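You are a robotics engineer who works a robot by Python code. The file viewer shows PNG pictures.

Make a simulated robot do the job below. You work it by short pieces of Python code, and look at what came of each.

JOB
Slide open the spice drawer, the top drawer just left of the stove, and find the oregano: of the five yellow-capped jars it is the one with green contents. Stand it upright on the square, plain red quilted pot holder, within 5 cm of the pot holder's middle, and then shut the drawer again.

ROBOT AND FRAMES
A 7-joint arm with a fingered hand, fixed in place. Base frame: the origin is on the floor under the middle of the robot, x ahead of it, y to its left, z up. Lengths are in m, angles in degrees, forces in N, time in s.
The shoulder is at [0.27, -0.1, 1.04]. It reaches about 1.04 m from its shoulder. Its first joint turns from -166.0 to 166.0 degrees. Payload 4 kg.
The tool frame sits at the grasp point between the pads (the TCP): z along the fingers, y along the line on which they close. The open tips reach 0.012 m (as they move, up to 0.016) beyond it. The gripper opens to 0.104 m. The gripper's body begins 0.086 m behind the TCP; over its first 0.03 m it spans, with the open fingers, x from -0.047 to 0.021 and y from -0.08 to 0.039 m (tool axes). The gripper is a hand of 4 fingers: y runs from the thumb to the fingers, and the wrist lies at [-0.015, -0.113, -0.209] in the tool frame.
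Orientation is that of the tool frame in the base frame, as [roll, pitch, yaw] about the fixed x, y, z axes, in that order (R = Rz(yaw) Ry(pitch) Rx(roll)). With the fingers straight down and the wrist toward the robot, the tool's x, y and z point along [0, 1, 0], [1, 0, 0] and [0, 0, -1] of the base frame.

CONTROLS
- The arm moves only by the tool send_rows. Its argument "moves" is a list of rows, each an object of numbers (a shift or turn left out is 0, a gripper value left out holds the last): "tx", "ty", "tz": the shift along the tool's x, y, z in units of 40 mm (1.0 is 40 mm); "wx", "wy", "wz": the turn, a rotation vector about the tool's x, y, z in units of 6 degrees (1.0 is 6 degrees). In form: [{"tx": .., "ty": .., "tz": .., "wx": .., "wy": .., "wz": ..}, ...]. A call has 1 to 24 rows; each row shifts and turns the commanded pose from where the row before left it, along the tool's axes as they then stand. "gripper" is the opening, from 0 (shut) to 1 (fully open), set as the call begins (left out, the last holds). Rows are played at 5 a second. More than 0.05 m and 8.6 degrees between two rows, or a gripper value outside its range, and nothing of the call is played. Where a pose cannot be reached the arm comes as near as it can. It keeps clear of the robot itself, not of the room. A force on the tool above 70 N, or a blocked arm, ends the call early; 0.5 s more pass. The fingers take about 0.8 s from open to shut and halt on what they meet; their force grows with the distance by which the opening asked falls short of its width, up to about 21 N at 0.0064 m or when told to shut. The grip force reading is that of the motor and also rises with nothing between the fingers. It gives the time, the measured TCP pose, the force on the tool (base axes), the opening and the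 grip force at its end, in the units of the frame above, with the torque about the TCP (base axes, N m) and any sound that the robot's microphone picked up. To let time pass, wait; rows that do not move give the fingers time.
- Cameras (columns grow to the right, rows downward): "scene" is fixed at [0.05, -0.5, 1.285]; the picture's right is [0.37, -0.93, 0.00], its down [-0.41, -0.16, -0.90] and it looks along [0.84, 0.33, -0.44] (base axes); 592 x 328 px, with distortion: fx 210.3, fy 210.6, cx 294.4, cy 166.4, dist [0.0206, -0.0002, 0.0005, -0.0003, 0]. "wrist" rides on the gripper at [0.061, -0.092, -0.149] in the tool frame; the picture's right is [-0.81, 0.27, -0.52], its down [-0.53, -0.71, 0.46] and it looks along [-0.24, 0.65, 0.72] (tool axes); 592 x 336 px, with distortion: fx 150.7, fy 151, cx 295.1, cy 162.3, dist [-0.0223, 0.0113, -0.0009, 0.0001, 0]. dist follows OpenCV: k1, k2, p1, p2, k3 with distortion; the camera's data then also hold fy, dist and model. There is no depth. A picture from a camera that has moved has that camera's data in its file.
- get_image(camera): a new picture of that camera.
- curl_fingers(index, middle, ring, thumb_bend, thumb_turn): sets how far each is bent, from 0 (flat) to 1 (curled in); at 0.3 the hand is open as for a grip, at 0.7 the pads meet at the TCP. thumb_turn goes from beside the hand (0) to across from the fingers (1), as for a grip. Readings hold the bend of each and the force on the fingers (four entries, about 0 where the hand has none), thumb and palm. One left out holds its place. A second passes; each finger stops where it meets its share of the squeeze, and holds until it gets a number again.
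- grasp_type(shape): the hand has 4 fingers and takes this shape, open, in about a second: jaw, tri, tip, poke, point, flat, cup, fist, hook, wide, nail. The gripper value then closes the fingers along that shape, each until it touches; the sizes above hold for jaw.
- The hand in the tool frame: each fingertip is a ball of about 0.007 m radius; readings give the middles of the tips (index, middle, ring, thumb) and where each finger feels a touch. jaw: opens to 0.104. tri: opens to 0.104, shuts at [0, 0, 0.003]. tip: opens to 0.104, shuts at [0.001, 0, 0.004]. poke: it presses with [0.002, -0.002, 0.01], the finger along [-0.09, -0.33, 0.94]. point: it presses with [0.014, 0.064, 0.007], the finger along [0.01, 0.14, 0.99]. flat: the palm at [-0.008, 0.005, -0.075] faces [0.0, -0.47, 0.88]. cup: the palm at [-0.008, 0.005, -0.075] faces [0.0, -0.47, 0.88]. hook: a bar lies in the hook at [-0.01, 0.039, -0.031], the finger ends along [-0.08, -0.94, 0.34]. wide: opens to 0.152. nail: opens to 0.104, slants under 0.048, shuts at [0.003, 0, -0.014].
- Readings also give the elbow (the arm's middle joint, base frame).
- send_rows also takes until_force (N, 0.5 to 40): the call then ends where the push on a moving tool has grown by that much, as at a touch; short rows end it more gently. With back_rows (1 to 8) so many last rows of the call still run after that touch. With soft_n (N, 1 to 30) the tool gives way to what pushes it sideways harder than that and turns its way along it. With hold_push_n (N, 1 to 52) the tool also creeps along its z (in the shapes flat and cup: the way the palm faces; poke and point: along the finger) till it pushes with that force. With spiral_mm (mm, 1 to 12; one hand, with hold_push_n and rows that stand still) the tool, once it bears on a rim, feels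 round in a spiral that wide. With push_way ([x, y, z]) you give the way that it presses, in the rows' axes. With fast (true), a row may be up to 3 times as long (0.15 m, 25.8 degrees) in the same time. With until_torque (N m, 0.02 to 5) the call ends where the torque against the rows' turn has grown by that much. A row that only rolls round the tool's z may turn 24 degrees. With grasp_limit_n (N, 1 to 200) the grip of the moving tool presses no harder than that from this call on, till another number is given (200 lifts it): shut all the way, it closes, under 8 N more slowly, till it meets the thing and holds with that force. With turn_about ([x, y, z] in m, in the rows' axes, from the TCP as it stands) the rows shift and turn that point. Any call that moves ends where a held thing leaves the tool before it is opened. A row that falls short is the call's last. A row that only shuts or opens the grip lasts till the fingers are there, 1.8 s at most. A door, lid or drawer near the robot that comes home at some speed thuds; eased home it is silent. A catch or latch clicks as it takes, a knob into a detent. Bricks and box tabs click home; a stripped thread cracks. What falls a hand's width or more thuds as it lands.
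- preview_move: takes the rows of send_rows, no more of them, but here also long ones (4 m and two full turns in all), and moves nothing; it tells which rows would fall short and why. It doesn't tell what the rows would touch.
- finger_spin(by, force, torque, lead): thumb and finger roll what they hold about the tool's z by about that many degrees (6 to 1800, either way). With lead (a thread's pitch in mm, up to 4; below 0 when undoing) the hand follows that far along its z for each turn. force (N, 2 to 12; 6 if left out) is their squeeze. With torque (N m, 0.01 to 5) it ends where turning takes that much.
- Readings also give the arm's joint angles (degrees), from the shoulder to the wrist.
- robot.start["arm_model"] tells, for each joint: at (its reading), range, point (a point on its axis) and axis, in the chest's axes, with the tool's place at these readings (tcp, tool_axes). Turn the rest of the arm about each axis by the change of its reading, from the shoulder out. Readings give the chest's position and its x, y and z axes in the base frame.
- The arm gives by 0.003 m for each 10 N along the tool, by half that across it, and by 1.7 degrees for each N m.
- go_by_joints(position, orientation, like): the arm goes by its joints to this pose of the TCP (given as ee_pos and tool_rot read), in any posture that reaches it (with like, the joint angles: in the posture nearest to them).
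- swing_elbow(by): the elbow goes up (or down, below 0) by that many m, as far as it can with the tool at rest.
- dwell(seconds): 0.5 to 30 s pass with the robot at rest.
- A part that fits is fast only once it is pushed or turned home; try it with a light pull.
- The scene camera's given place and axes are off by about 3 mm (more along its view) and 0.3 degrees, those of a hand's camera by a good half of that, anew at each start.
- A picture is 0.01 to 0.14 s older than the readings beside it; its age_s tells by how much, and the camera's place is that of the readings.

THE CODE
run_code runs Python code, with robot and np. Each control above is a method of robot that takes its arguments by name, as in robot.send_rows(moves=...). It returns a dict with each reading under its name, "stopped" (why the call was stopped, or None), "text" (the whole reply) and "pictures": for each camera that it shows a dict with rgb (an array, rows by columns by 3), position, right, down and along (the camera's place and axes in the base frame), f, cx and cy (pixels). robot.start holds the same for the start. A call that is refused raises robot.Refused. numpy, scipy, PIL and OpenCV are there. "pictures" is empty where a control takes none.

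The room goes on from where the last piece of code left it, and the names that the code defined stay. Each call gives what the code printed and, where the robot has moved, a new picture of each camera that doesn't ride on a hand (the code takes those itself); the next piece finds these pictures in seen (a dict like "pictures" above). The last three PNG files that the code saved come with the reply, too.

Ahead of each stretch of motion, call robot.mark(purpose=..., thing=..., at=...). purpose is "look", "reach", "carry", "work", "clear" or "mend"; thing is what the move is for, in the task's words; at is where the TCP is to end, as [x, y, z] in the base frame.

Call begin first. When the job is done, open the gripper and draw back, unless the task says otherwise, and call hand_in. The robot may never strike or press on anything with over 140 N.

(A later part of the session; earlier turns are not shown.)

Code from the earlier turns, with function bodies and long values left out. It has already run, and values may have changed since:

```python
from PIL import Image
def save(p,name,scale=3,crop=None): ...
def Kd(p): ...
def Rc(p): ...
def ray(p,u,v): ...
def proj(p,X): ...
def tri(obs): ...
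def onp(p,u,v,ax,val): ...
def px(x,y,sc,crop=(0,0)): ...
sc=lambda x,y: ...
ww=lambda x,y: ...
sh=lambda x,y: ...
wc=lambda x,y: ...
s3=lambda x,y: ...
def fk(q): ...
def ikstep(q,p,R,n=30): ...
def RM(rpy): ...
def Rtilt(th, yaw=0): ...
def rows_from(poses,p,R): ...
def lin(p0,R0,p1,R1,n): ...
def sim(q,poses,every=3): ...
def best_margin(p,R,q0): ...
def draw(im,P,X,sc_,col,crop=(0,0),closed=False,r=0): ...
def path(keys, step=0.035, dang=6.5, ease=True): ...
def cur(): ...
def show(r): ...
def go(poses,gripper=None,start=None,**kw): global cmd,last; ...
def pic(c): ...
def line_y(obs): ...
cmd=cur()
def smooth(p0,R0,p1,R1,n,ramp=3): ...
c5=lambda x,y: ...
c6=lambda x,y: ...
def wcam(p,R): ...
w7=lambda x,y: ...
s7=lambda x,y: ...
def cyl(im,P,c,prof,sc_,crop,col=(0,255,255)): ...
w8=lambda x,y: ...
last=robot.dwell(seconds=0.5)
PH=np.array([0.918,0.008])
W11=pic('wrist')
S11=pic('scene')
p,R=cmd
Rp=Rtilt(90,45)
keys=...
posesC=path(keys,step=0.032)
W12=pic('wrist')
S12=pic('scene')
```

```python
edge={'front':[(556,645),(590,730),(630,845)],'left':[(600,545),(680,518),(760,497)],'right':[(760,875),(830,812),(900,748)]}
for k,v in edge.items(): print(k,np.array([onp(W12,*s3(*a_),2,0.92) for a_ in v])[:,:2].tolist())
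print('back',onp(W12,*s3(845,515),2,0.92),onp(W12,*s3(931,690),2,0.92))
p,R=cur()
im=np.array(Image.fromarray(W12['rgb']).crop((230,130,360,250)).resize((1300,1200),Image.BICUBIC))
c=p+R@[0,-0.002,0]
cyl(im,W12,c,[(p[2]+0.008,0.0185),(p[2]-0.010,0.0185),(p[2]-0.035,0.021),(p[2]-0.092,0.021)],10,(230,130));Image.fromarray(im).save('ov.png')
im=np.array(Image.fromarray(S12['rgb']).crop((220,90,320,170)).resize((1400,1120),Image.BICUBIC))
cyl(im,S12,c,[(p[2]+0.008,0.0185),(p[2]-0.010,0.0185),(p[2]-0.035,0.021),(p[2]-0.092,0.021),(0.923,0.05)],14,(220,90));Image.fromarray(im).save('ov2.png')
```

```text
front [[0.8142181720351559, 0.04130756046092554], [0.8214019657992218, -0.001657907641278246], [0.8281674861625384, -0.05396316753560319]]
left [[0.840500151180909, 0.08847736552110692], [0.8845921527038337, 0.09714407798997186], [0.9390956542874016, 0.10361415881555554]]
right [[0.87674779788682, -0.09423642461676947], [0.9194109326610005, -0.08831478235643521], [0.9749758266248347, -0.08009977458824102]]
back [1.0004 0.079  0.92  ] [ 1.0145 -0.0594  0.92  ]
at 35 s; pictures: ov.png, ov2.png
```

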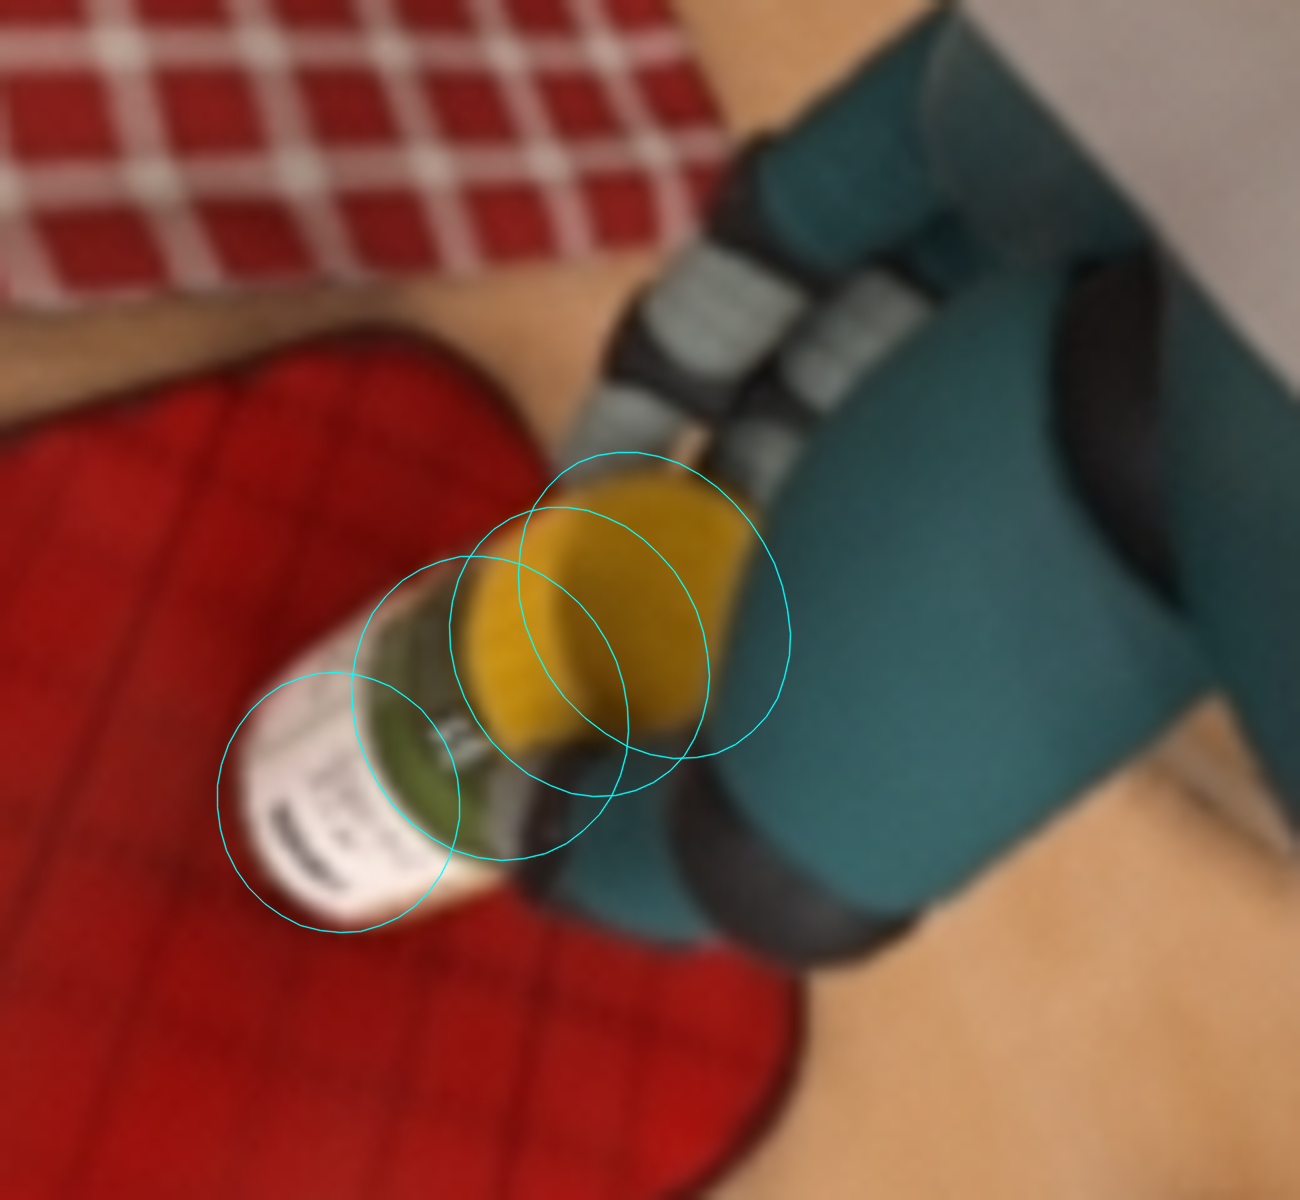

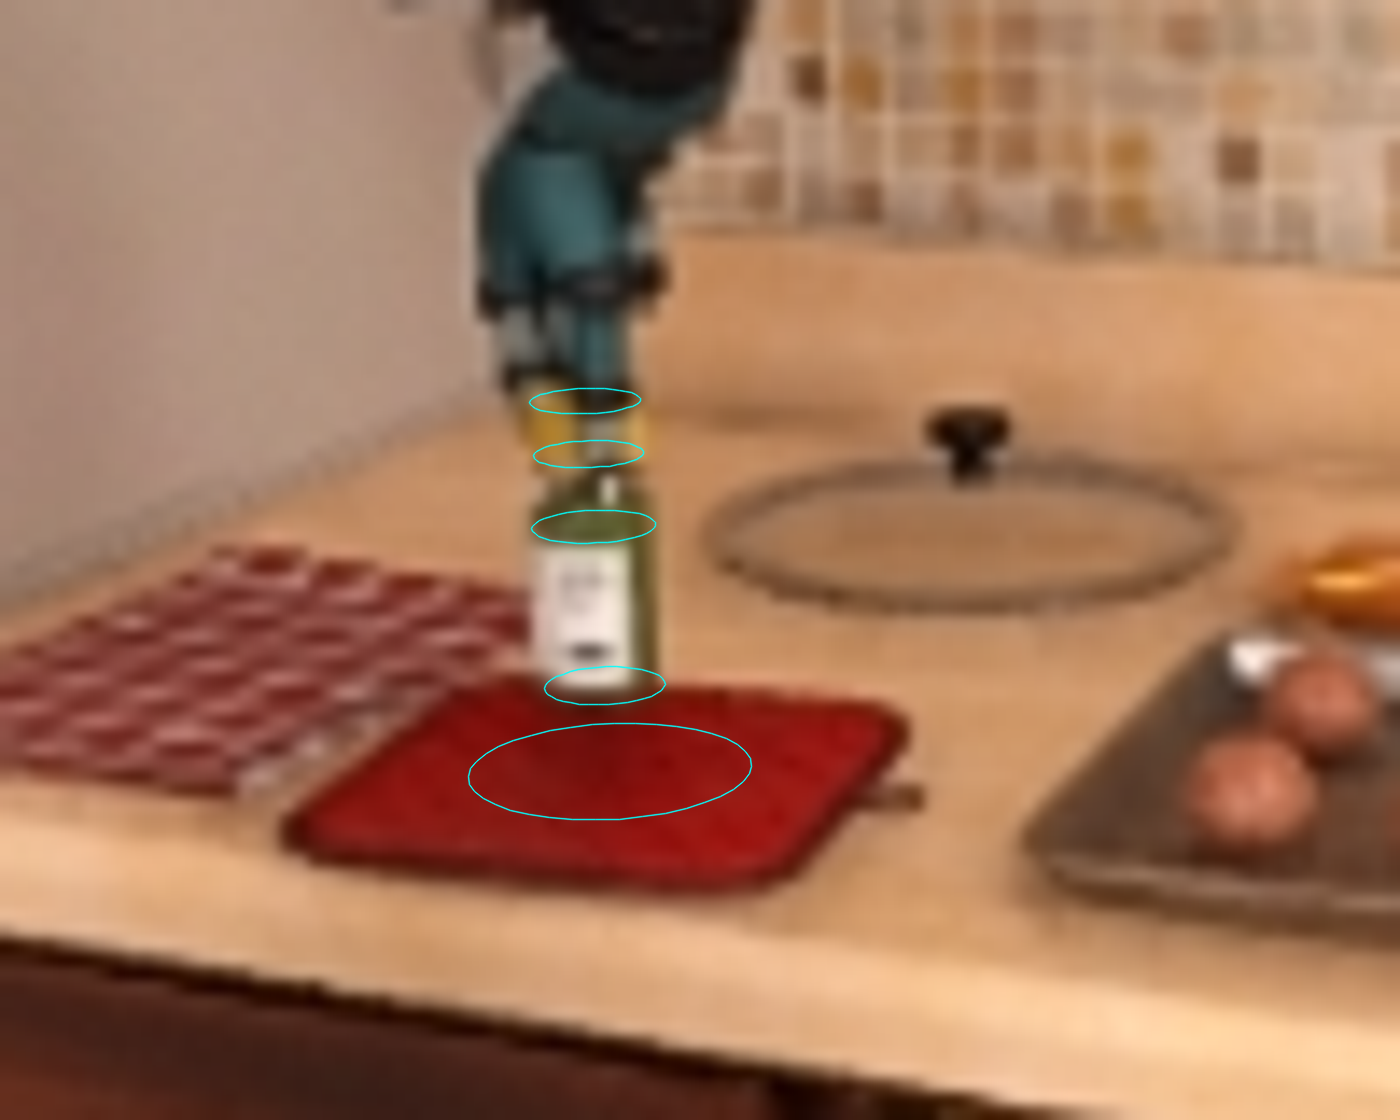

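```python
p,R=cmd
t=np.array([0.915,0.006,1.025])
poses=lin(p,R,t,R,3)+lin(t,R,t-[0,0,0.018],R,7)
go(poses,until_force=2.5)
W13=pic('wrist');S13=pic('scene');save(W13,'w13c.png',10,(230,130,360,250));save(S13,'s13.png',14,(220,90,320,170))
```

```text
{'stopped': "stopped in row 7: the force on the tool changed by as much as was asked; the commanded pose now lies on the row's line, as far along as the tool got", 'time': 37.0, 'ee_pos': [0.9129, 0.0074, 1.0212], 'tool_rot': [179.6, -0.1, 135.3], 'wrist_force': [-0.4, 0.3, 1.0], 'torque': [0.01, 0.0, 0.01], 'width': 0.0314, 'grasp_force': 13.7, 'finger forces': [6.7, 7.6, 0.0, 0.0, 13.0, 0.1], 'joint angles': [-2.8, 27.5, -1.7, 94.6, -135.2, -37.7, 104.9], 'elbow': [0.5025, -0.0874, 1.3983]}
['bend: [0.61, 0.59, 1.0, 0.57, 1.0]', 'fingertips: [[0.0075, 0.0192, 0.0033], [-0.0087, 0.0221, 0.0029], [-0.0249, -0.0037, -0.0661], [-0.0012, -0.0249, 0.0029]]', 'touch: [[0.0063, 0.0158, 0.004], [-0.0083, 0.0184, 0.0031], -, [-0.0019, -0.0199, 0.0025]]', "joints allow a turn about the tool's z of: [70.0, -110.0]", "stopped in row 7: the force on the tool changed by as much as was asked; the commanded pose now lies on the row's line, as far along as the tool got"]
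at 37 s; pictures: scene, w13c.png, s13.png
```

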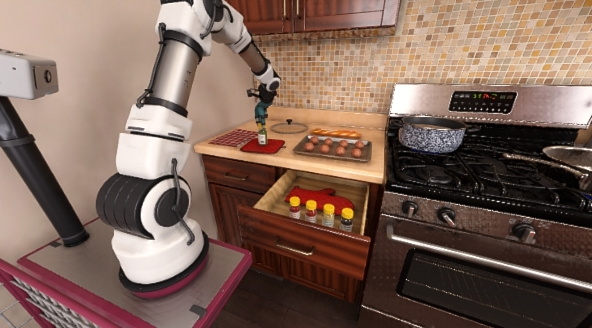

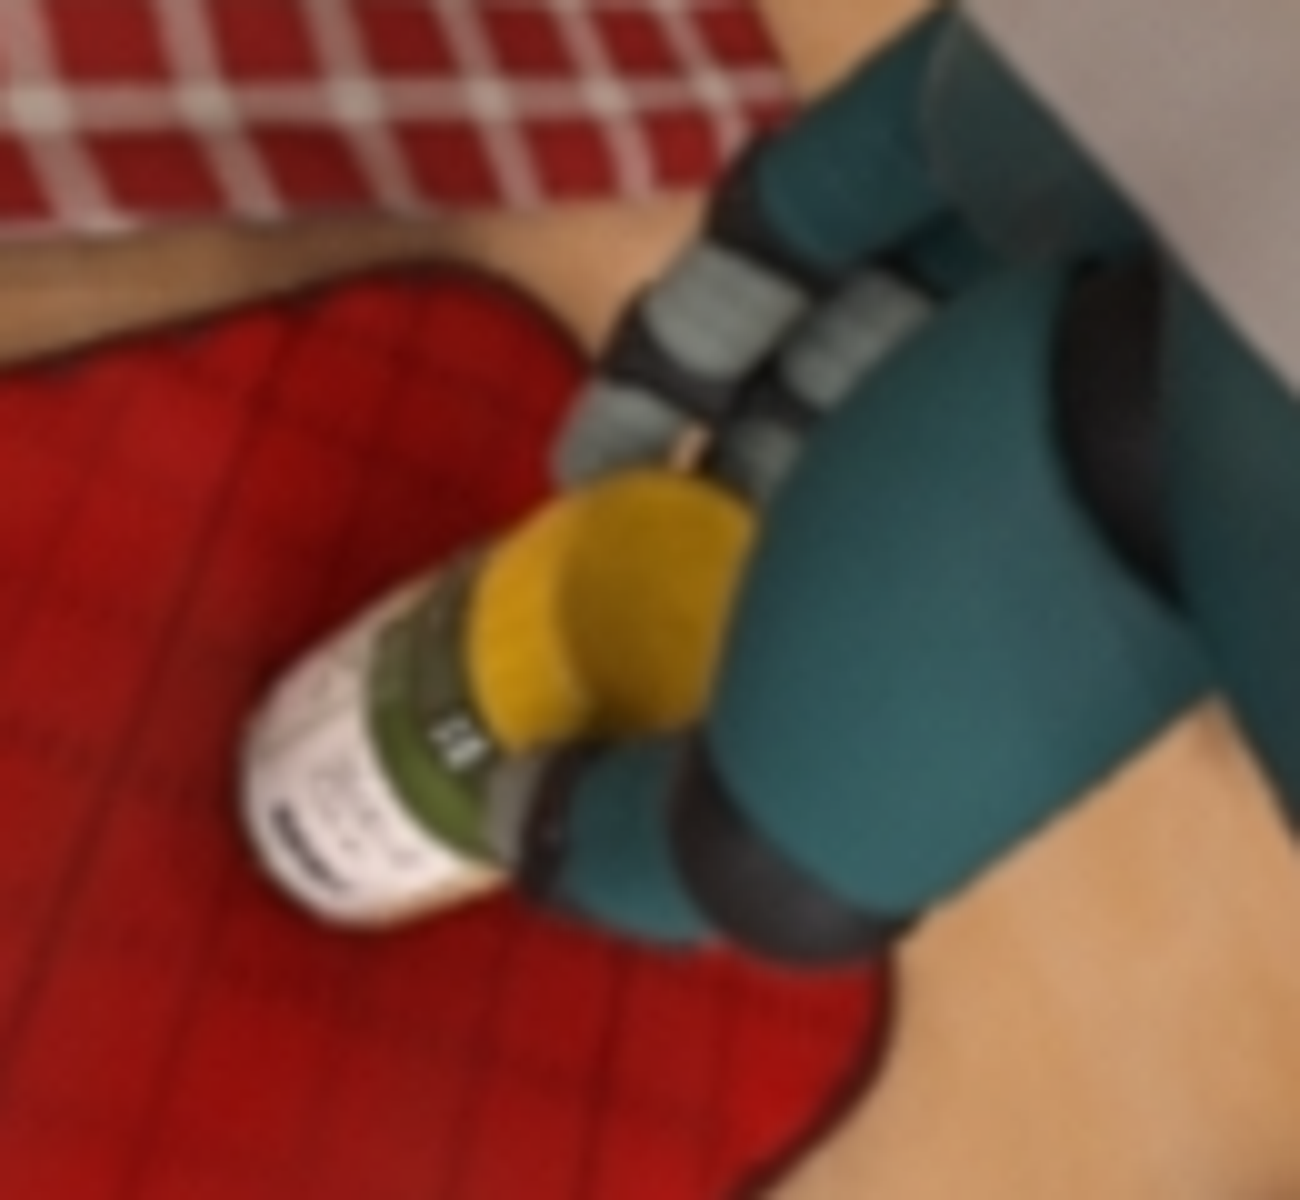

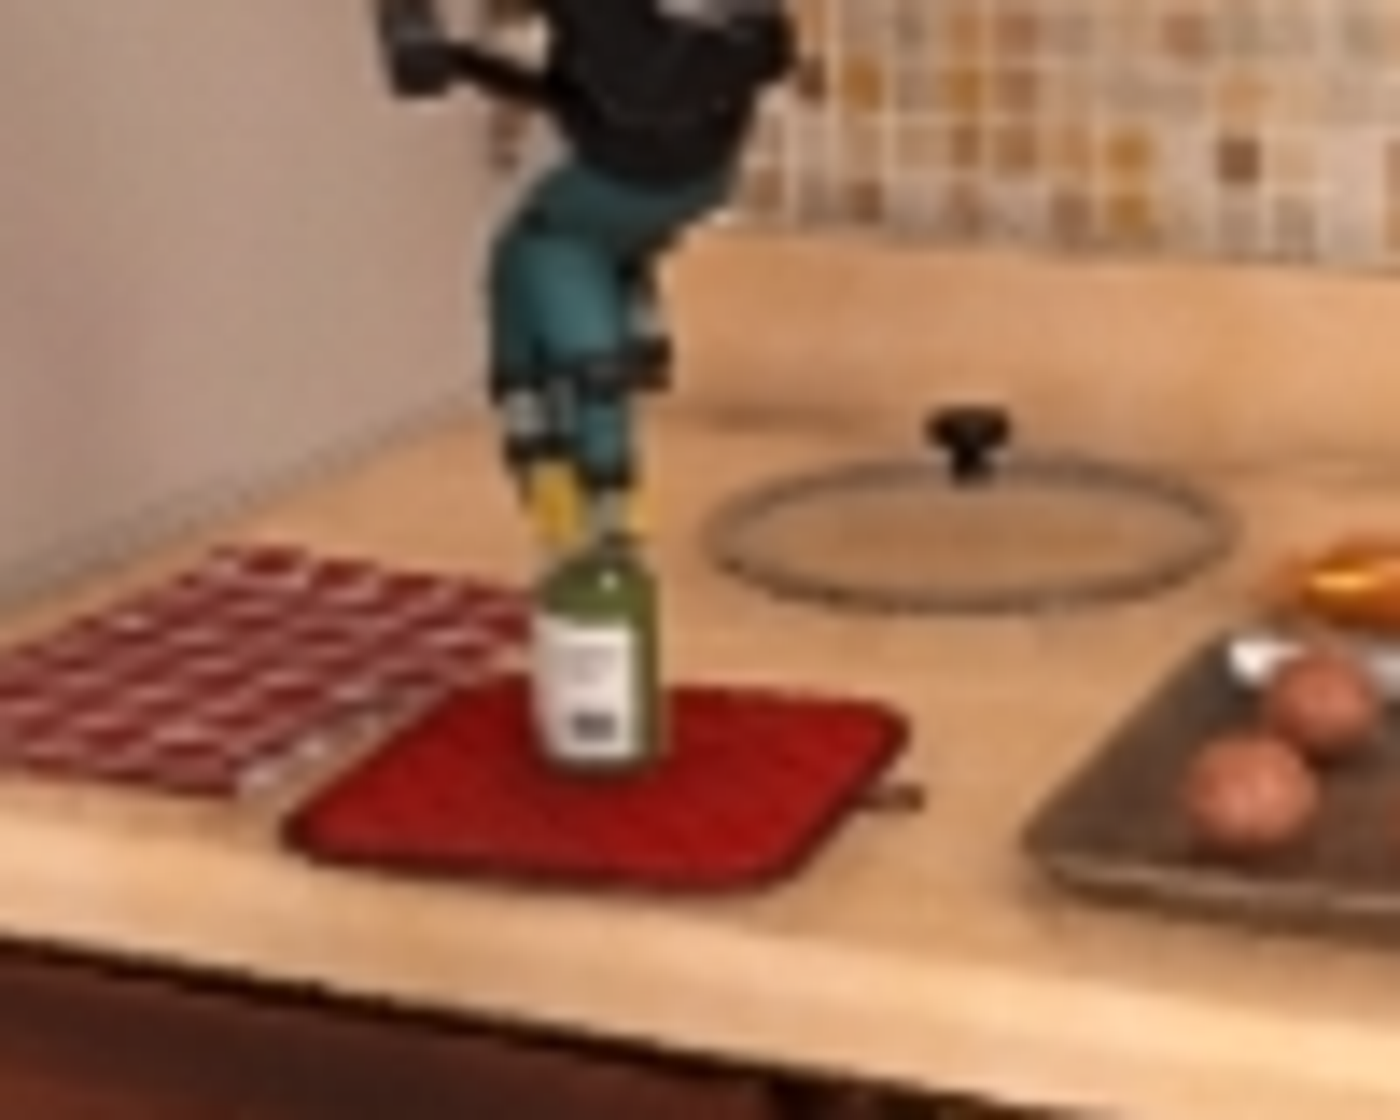

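```python
p=np.array([0.915,0.006,1.0205]);R=Rp;cmd=(p,R)
robot.mark(purpose='clear',thing='oregano jar',at=[0.915,0.006,1.065])
go([(p,R),(p+[0,0,0.008],R),(p+[0,0,0.026],R),(p+[0,0,0.045],R)],gripper=0.6)
W14=pic('wrist');S14=pic('scene');save(W14,'w14.png',3);save(S14,'s14.png',14,(220,90,320,170))
Rq=Rtilt(40,10);F0=np.array([0.488,-0.43,0.778])
keys=[cmd,(np.array([0.83,-0.085,1.08]),Rtilt(88,41)),(np.array([0.64,-0.31,1.02]),Rtilt(74,27)),(np.array([0.50,-0.41,0.925]),Rtilt(56,16)),(np.array([0.468,-0.43,0.845]),Rtilt(46,12)),(F0,Rq)]
posesD=path(keys,step=0.04);print(len(posesD))
q=np.array(last['joint angles'])
for pp,RR in posesD:
    q,e=ikstep(q,pp,RR);P=fk(q)[2];print(pp,q.round(0),round(e,4),'tip',(pp+RR@[-0.01,0.012,0.011]).round(3),'cam',(pp+RR@[0.061,-0.092,-0.149]).round(3),'elb',P[3].round(2))
q=sim(q,lin(F0,Rq,F0+[0.33,0,0],Rq,9))
print(robot.preview_move(moves=rows_from(posesD[1::2]+[posesD[-1]]+lin(F0,Rq,F0+[0.33,0,0],Rq,6),*cmd))['text'])
```

```text
{'stopped': None, 'time': 39.0, 'ee_pos': [0.9119, 0.0077, 1.0671], 'tool_rot': [179.6, 0.0, 135.3], 'wrist_force': [-0.2, -0.3, 0.6], 'torque': [0.0, -0.01, 0.01], 'width': 0.0628, 'grasp_force': 0.0, 'finger forces': [0.0, 0.0, 0.0, 0.0, 0.0, 0.0], 'joint angles': [-5.0, 24.9, -4.5, 91.5, -138.4, -42.6, 109.9], 'elbow': [0.4824, -0.0859, 1.4092]}
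['bend: [0.46, 0.46, 0.95, 0.46, 1.0]', 'fingertips: [[0.009, 0.0378, 0.0037], [-0.0084, 0.0393, 0.004], [-0.0255, -0.0064, -0.0555], [-0.0017, -0.0401, 0.0029]]', "joints allow a turn about the tool's z of: [70.0, -100.0]"]
22
[ 0.9044 -0.0049  1.0679] [  -4.   24.   -5.   93. -138.  -43.  109.] 0.0 tip [ 0.92  -0.004  1.057] cam [ 0.796 -0.026  1.217] elb [ 0.48 -0.09  1.41]
[ 0.8833 -0.0268  1.0726] [  -2.   21.   -5.   97. -136.  -42.  106.] 0.0 tip [ 0.899 -0.026  1.062] cam [ 0.773 -0.047  1.22 ] elb [ 0.46 -0.1   1.42]
[ 0.8572 -0.0545  1.0773] [   1.   17.   -5.  102. -134.  -42.  103.] 0.0 tip [ 0.873 -0.054  1.067] cam [ 0.746 -0.074  1.224] elb [ 0.43 -0.11  1.43]
[ 0.8319 -0.0828  1.0799] [   4.   14.   -5.  106. -132.  -43.   99.] 0.0 tip [ 0.848 -0.082  1.069] cam [ 0.719 -0.101  1.226] elb [ 0.41 -0.11  1.44]
[ 0.8075 -0.1119  1.0796] [   8.   11.   -6.  111. -128.  -43.   93.] 0.0 tip [ 0.824 -0.112  1.069] cam [ 0.69  -0.129  1.222] elb [ 0.39 -0.12  1.45]
[ 0.7839 -0.1415  1.0765] [  11.    9.   -7.  116. -124.  -43.   86.] 0.0 tip [ 0.8   -0.142  1.067] cam [ 0.662 -0.157  1.216] elb [ 0.37 -0.13  1.45]
[ 0.7606 -0.1714  1.0709] [  15.    7.   -8.  119. -120.  -45.   79.] 0.0 tip [ 0.777 -0.172  1.062] cam [ 0.635 -0.185  1.207] elb [ 0.36 -0.13  1.46]
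[ 0.7374 -0.2011  1.0633] [  19.    6.  -10.  123. -116.  -47.   73.] 0.0 tip [ 0.754 -0.202  1.054] cam [ 0.608 -0.214  1.196] elb [ 0.35 -0.14  1.46]
[ 0.7139 -0.2303  1.0539] [  22.    6.  -13.  126. -113.  -49.   66.] 0.0 tip [ 0.731 -0.231  1.045] cam [ 0.581 -0.241  1.183] elb [ 0.34 -0.14  1.46]
[ 0.6898 -0.2588  1.0431] [  26.    7.  -15.  128. -111.  -52.   59.] 0.0 tip [ 0.707 -0.26   1.035] cam [ 0.553 -0.267  1.168] elb [ 0.34 -0.15  1.46]
[ 0.6646 -0.286   1.0314] [  30.    8.  -18.  130. -109.  -56.   53.] 0.0 tip [ 0.682 -0.288  1.024] cam [ 0.525 -0.293  1.153] elb [ 0.35 -0.16  1.45]
[ 0.638  -0.3118  1.0191] [  34.    9.  -21.  132. -107.  -60.   47.] 0.0 tip [ 0.656 -0.314  1.012] cam [ 0.494 -0.316  1.136] elb [ 0.35 -0.17  1.45]
[ 0.61   -0.3358  1.0062] [  39.   12.  -23.  134. -105.  -65.   40.] 0.0 tip [ 0.628 -0.339  1.   ] cam [ 0.46  -0.337  1.115] elb [ 0.36 -0.19  1.45]
[ 0.5814 -0.3577  0.9917] [  44.   16.  -26.  135. -103.  -71.   32.] 0.0 tip [ 0.599 -0.361  0.986] cam [ 0.425 -0.356  1.092] elb [ 0.37 -0.22  1.44]
[ 0.5531 -0.3774  0.9744] [  49.   20.  -28.  136. -102.  -77.   26.] 0.0 tip [ 0.571 -0.381  0.97 ] cam [ 0.392 -0.372  1.066] elb [ 0.37 -0.25  1.43]
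[ 0.5261 -0.3946  0.9532] [  55.   26.  -29.  136. -102.  -83.   19.] 0.0 tip [ 0.544 -0.399  0.95 ] cam [ 0.36  -0.385  1.035] elb [ 0.38 -0.29  1.41]
[ 0.5014 -0.4092  0.9268] [  60.   33.  -29.  135. -101.  -89.   12.] 0.0 tip [ 0.52  -0.414  0.924] cam [ 0.331 -0.395  1.   ] elb [ 0.38 -0.34  1.38]
[ 0.4807 -0.4208  0.8946] [  66.   41.  -28.  134. -101.  -94.    5.] 0.0 tip [ 0.499 -0.426  0.893] cam [ 0.306 -0.402  0.955] elb [ 0.38 -0.39  1.34]
[ 0.4689 -0.4284  0.8588] [  70.   49.  -25.  131. -100.  -98.   -1.] 0.0 tip [ 0.487 -0.435  0.859] cam [ 0.291 -0.406  0.907] elb [ 0.37 -0.43  1.29]
[ 0.4713 -0.4311  0.8219] [  73.   56.  -22.  129.  -98. -101.   -5.] 0.0 tip [ 0.489 -0.438  0.823] cam [ 0.292 -0.405  0.859] elb [ 0.37 -0.46  1.24]
[ 0.4816 -0.4306  0.7926] [  74.   62.  -19.  127.  -95. -102.   -8.] 0.0 tip [ 0.499 -0.438  0.794] cam [ 0.301 -0.402  0.822] elb [ 0.37 -0.48  1.21]
[ 0.488 -0.43   0.778] [  74.   64.  -18.  125.  -94. -102.  -10.] 0.0 tip [ 0.506 -0.437  0.78 ] cam [ 0.307 -0.4    0.803] elb [ 0.37 -0.49  1.19]
[ 0.598 -0.43   0.778] [ 66.  63. -10. 123. -81. -97.  -4.] 0.0 elb [ 0.43 -0.46  1.2 ] wr [ 0.37 -0.49  0.83]
[ 0.708 -0.43   0.778] [ 58.  62.  -4. 117. -70. -90.   2.] 0.0 elb [ 0.48 -0.44  1.2 ] wr [ 0.48 -0.49  0.83]
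[ 0.818 -0.43   0.778] [ 51.  64.   1. 106. -62. -81.   8.] 0.0 elb [ 0.52 -0.41  1.19] wr [ 0.59 -0.49  0.83]
every row is in reach
fingertips at the last pose, as now bent (base frame): [[0.844, -0.416, 0.806], [0.847, -0.434, 0.807], [0.776, -0.463, 0.81], [0.796, -0.435, 0.746]]
at 39 s; pictures: scene, w14.png, s14.png
```

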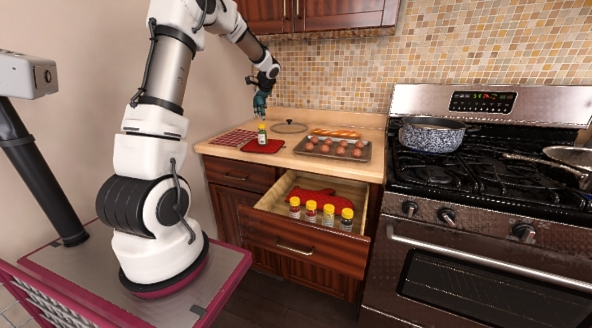

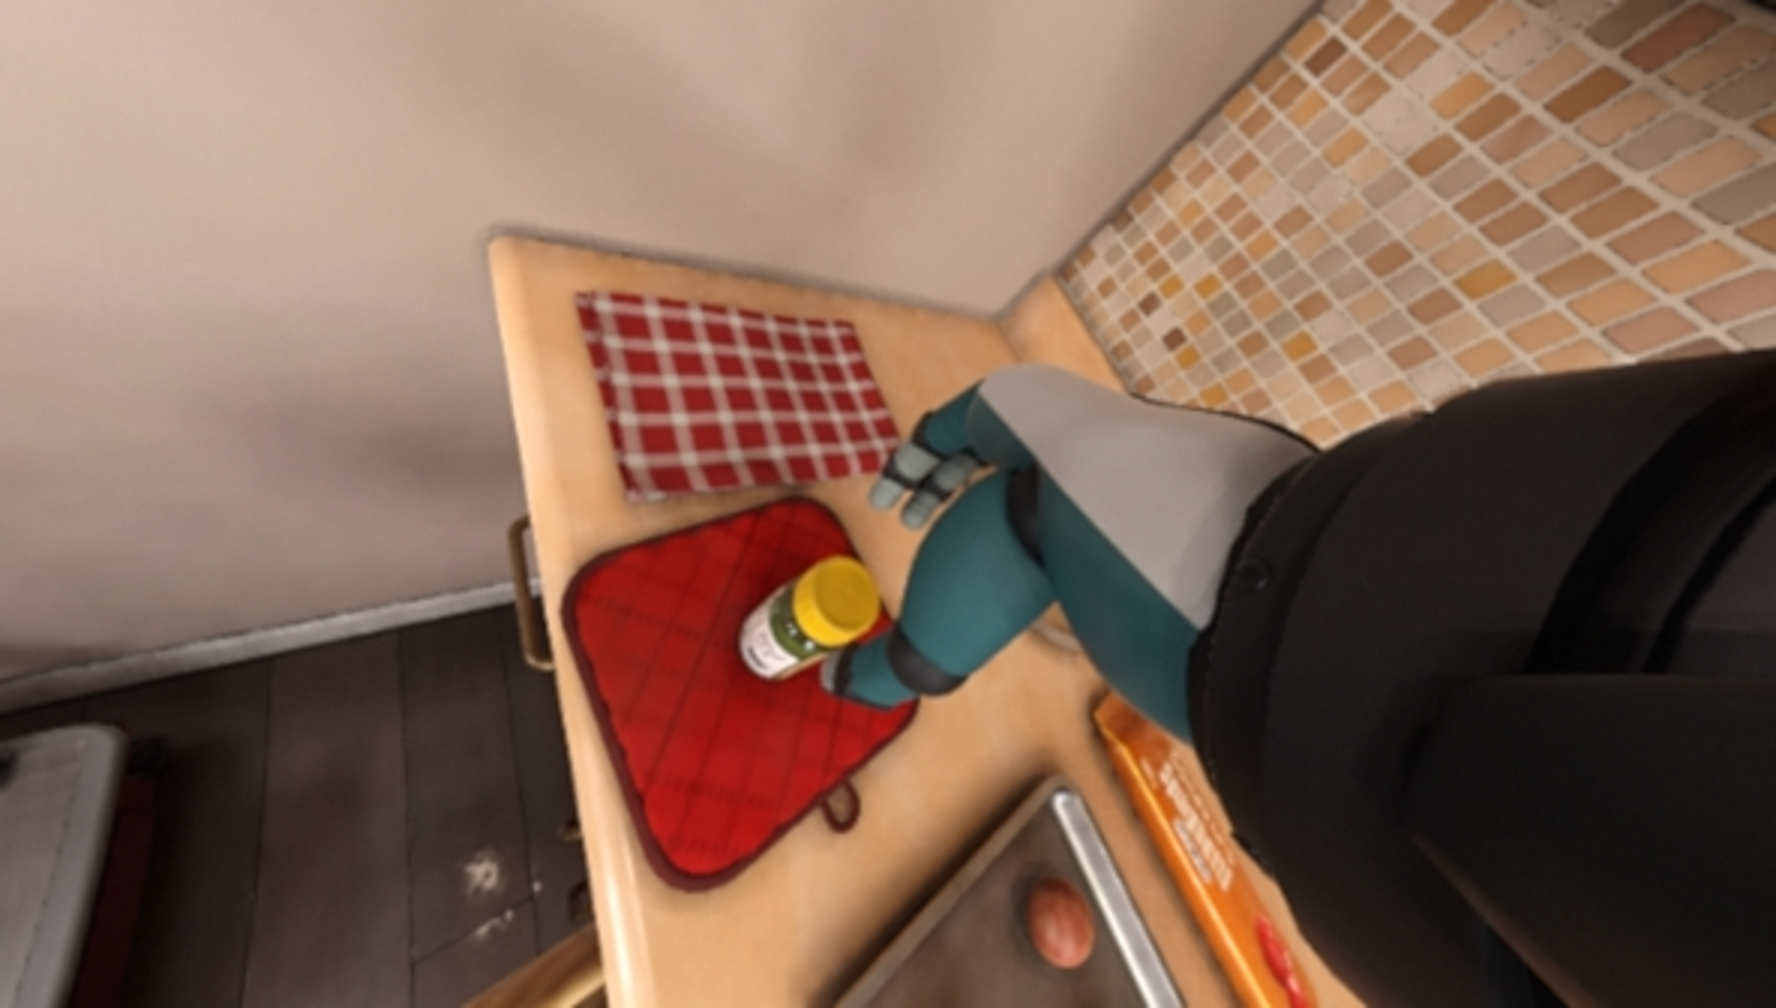

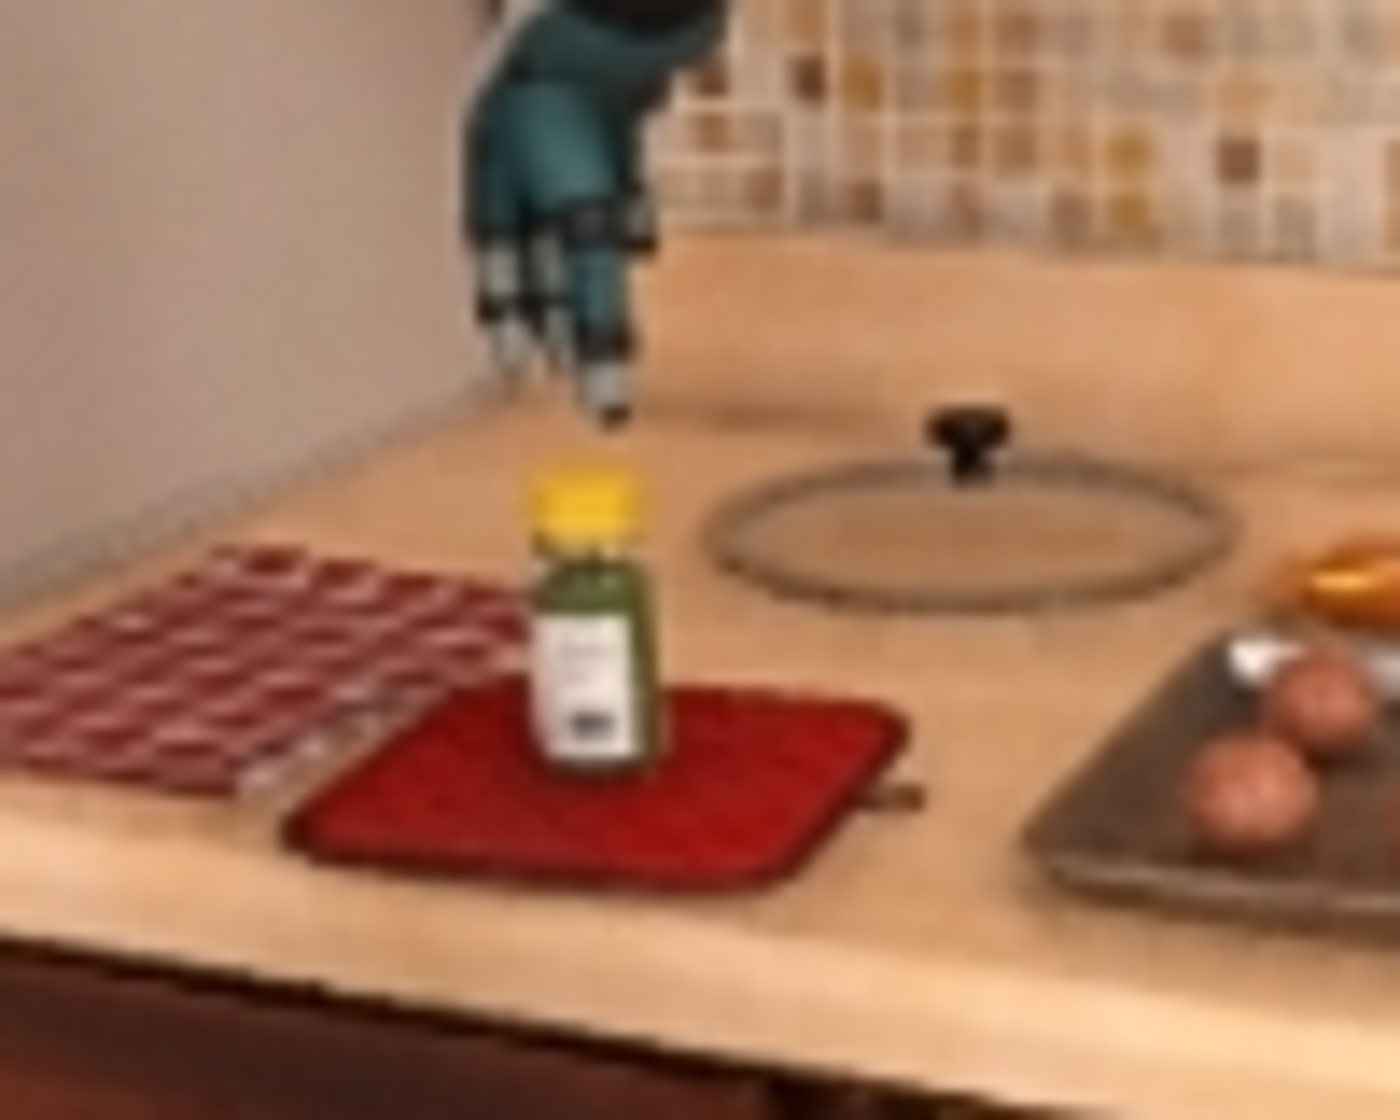

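```python
robot.mark(purpose='reach',thing='spice drawer front',at=F0.tolist())
pv=robot.preview_move(moves=rows_from(posesD,*cmd))['text'];print(pv)
if pv.startswith('every row'):
    go(posesD,gripper=0.0)
    W15=pic('wrist');S15=pic('scene');save(W15,'w15.png',3);save(S15,'s15.png',7,(200,110,430,320))
```

```text
every row is in reach
fingertips at the last pose, as now bent (base frame): [[0.513, -0.417, 0.805], [0.517, -0.435, 0.805], [0.446, -0.464, 0.808], [0.465, -0.436, 0.745]]
{'stopped': None, 'time': 43.9, 'ee_pos': [0.4874, -0.4317, 0.7784], 'tool_rot': [129.7, 0.3, 100.3], 'wrist_force': [0.5, 0.3, -0.4], 'torque': [0.01, 0.02, -0.02], 'width': 0.0001, 'grasp_force': 13.4, 'finger forces': [0.0, 0.1, 0.0, 0.0, 0.0, 0.0], 'joint angles': [78.9, 63.1, -13.1, 125.1, -96.4, -98.1, -9.1], 'elbow': [0.3398, -0.4903, 1.1971]}
['bend: [0.71, 0.72, 1.0, 0.72, 1.0]', 'fingertips: [[0.0083, 0.0021, 0.003], [-0.0102, 0.0014, 0.0032], [-0.0245, -0.0031, -0.0662], [0.0004, -0.0033, 0.0024]]', "joints allow a turn about the tool's z of: [70.0, -180.0]"]
at 44 s; pictures: scene, w15.png, s15.png
```

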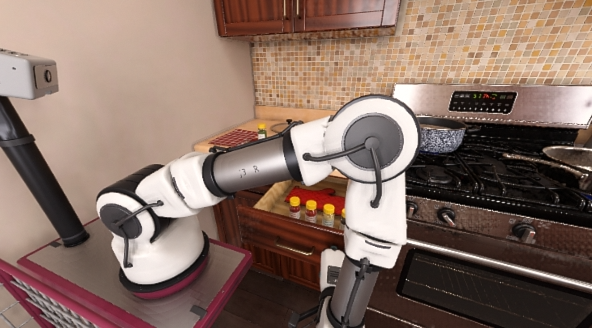

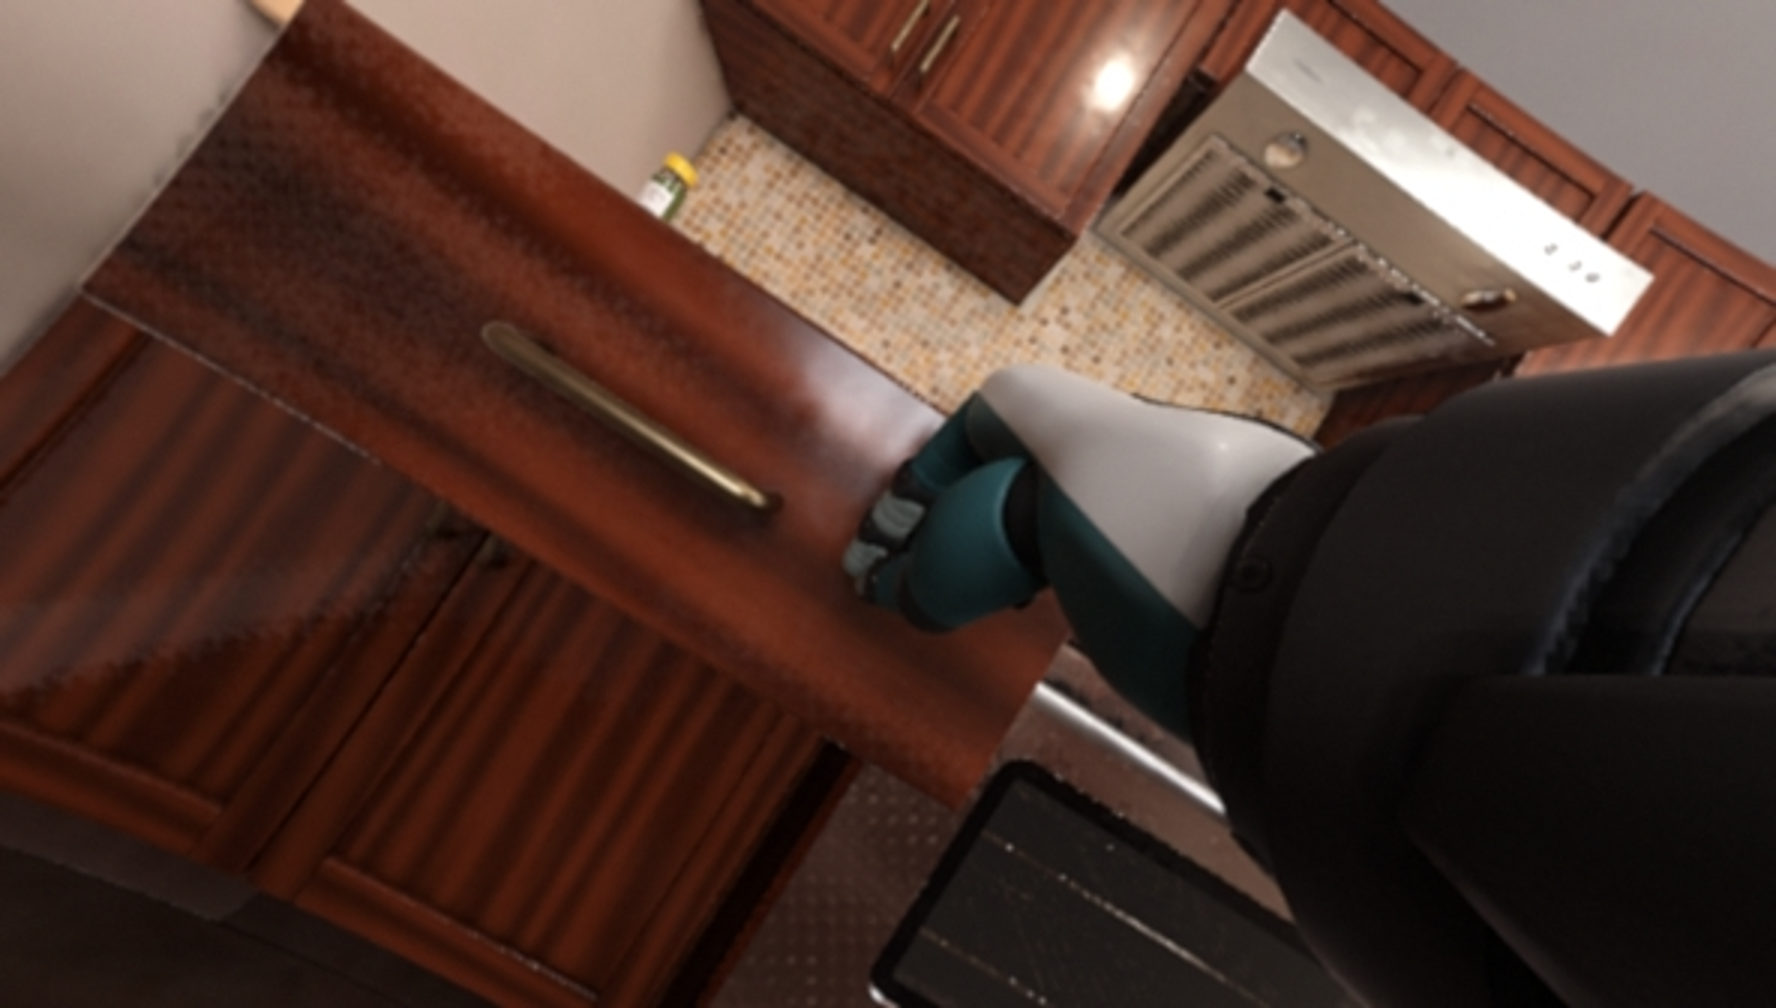

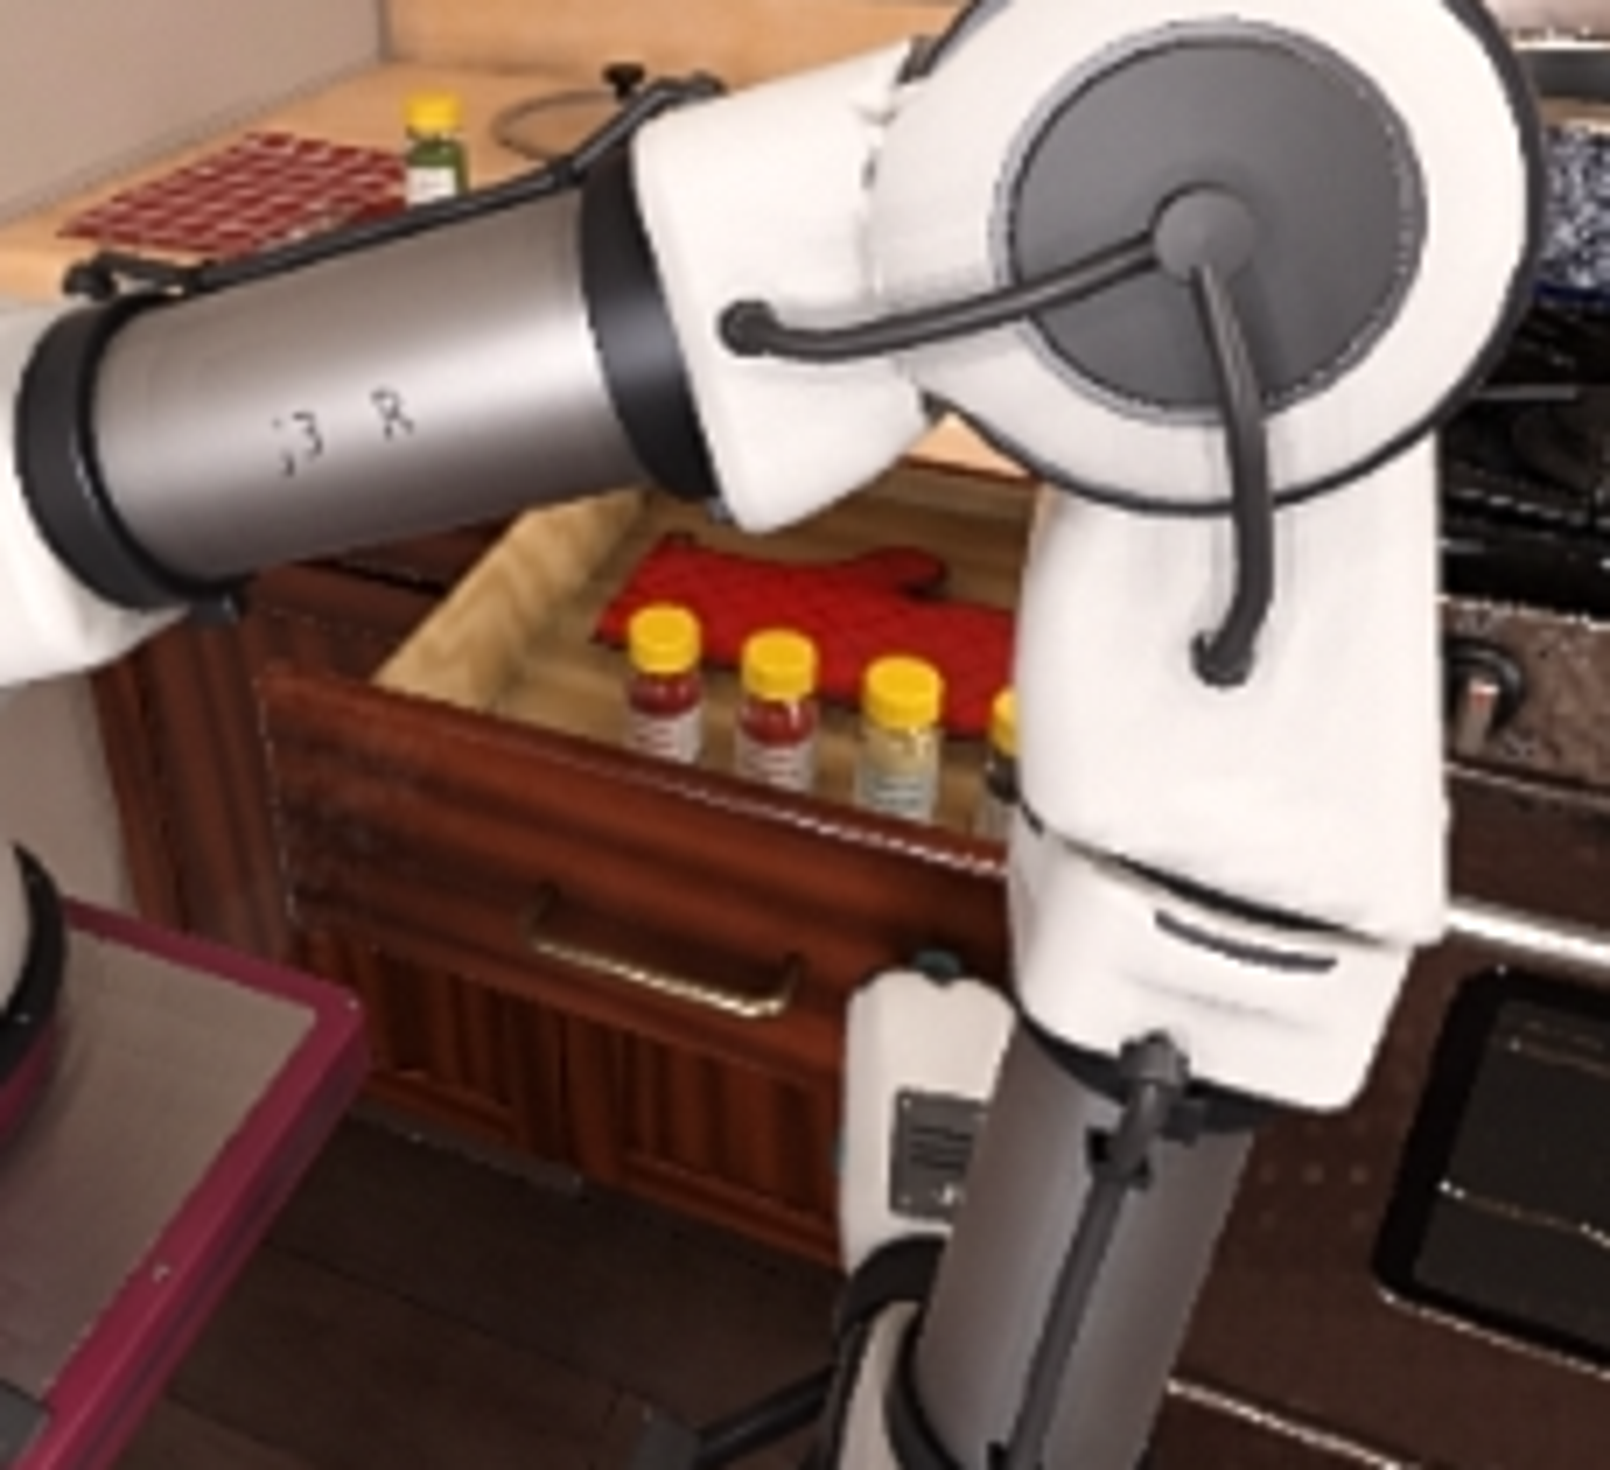

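```python
robot.mark(purpose='work',thing='spice drawer',at=[0.818,-0.43,0.778])
p,R=cmd
st=np.array([6,6,6,6,7,10,13,16,18,18,18,18,18,18,18,18,18,18,16,14,11,8,6,4],float);st*=0.302/st.sum()
go([(p+[x,0,0],R) for x in np.cumsum(st)])
W16=pic('wrist');S16=pic('scene');save(W16,'w16.png',3);save(S16,'s16.png',7,(200,110,430,280))
```

```text
{'stopped': None, 'time': 49.0, 'ee_pos': [0.7901, -0.4299, 0.7789], 'tool_rot': [129.8, 0.1, 100.3], 'wrist_force': [-3.0, 0.5, -1.1], 'torque': [0.0, -0.04, -0.02], 'width': 0.0001, 'grasp_force': 13.8, 'finger forces': [0.0, 3.0, 0.1, 0.1, 0.0, 0.0], 'joint angles': [57.7, 63.3, 5.8, 109.7, -66.2, -79.5, 4.0], 'elbow': [0.484, -0.4317, 1.1955]}
['bend: [0.71, 0.72, 1.0, 0.72, 1.0]', 'fingertips: [[0.0083, 0.0021, 0.003], [-0.0098, -0.0008, 0.0013], [-0.0245, -0.0031, -0.0662], [-0.0003, -0.0036, 0.0018]]', 'touch: [-, [-0.0114, 0.0191, -0.0015], -, -]', "joints allow a turn about the tool's z of: [150.0, -250.0]"]
at 49 s; pictures: scene, w16.png, s16.png
```

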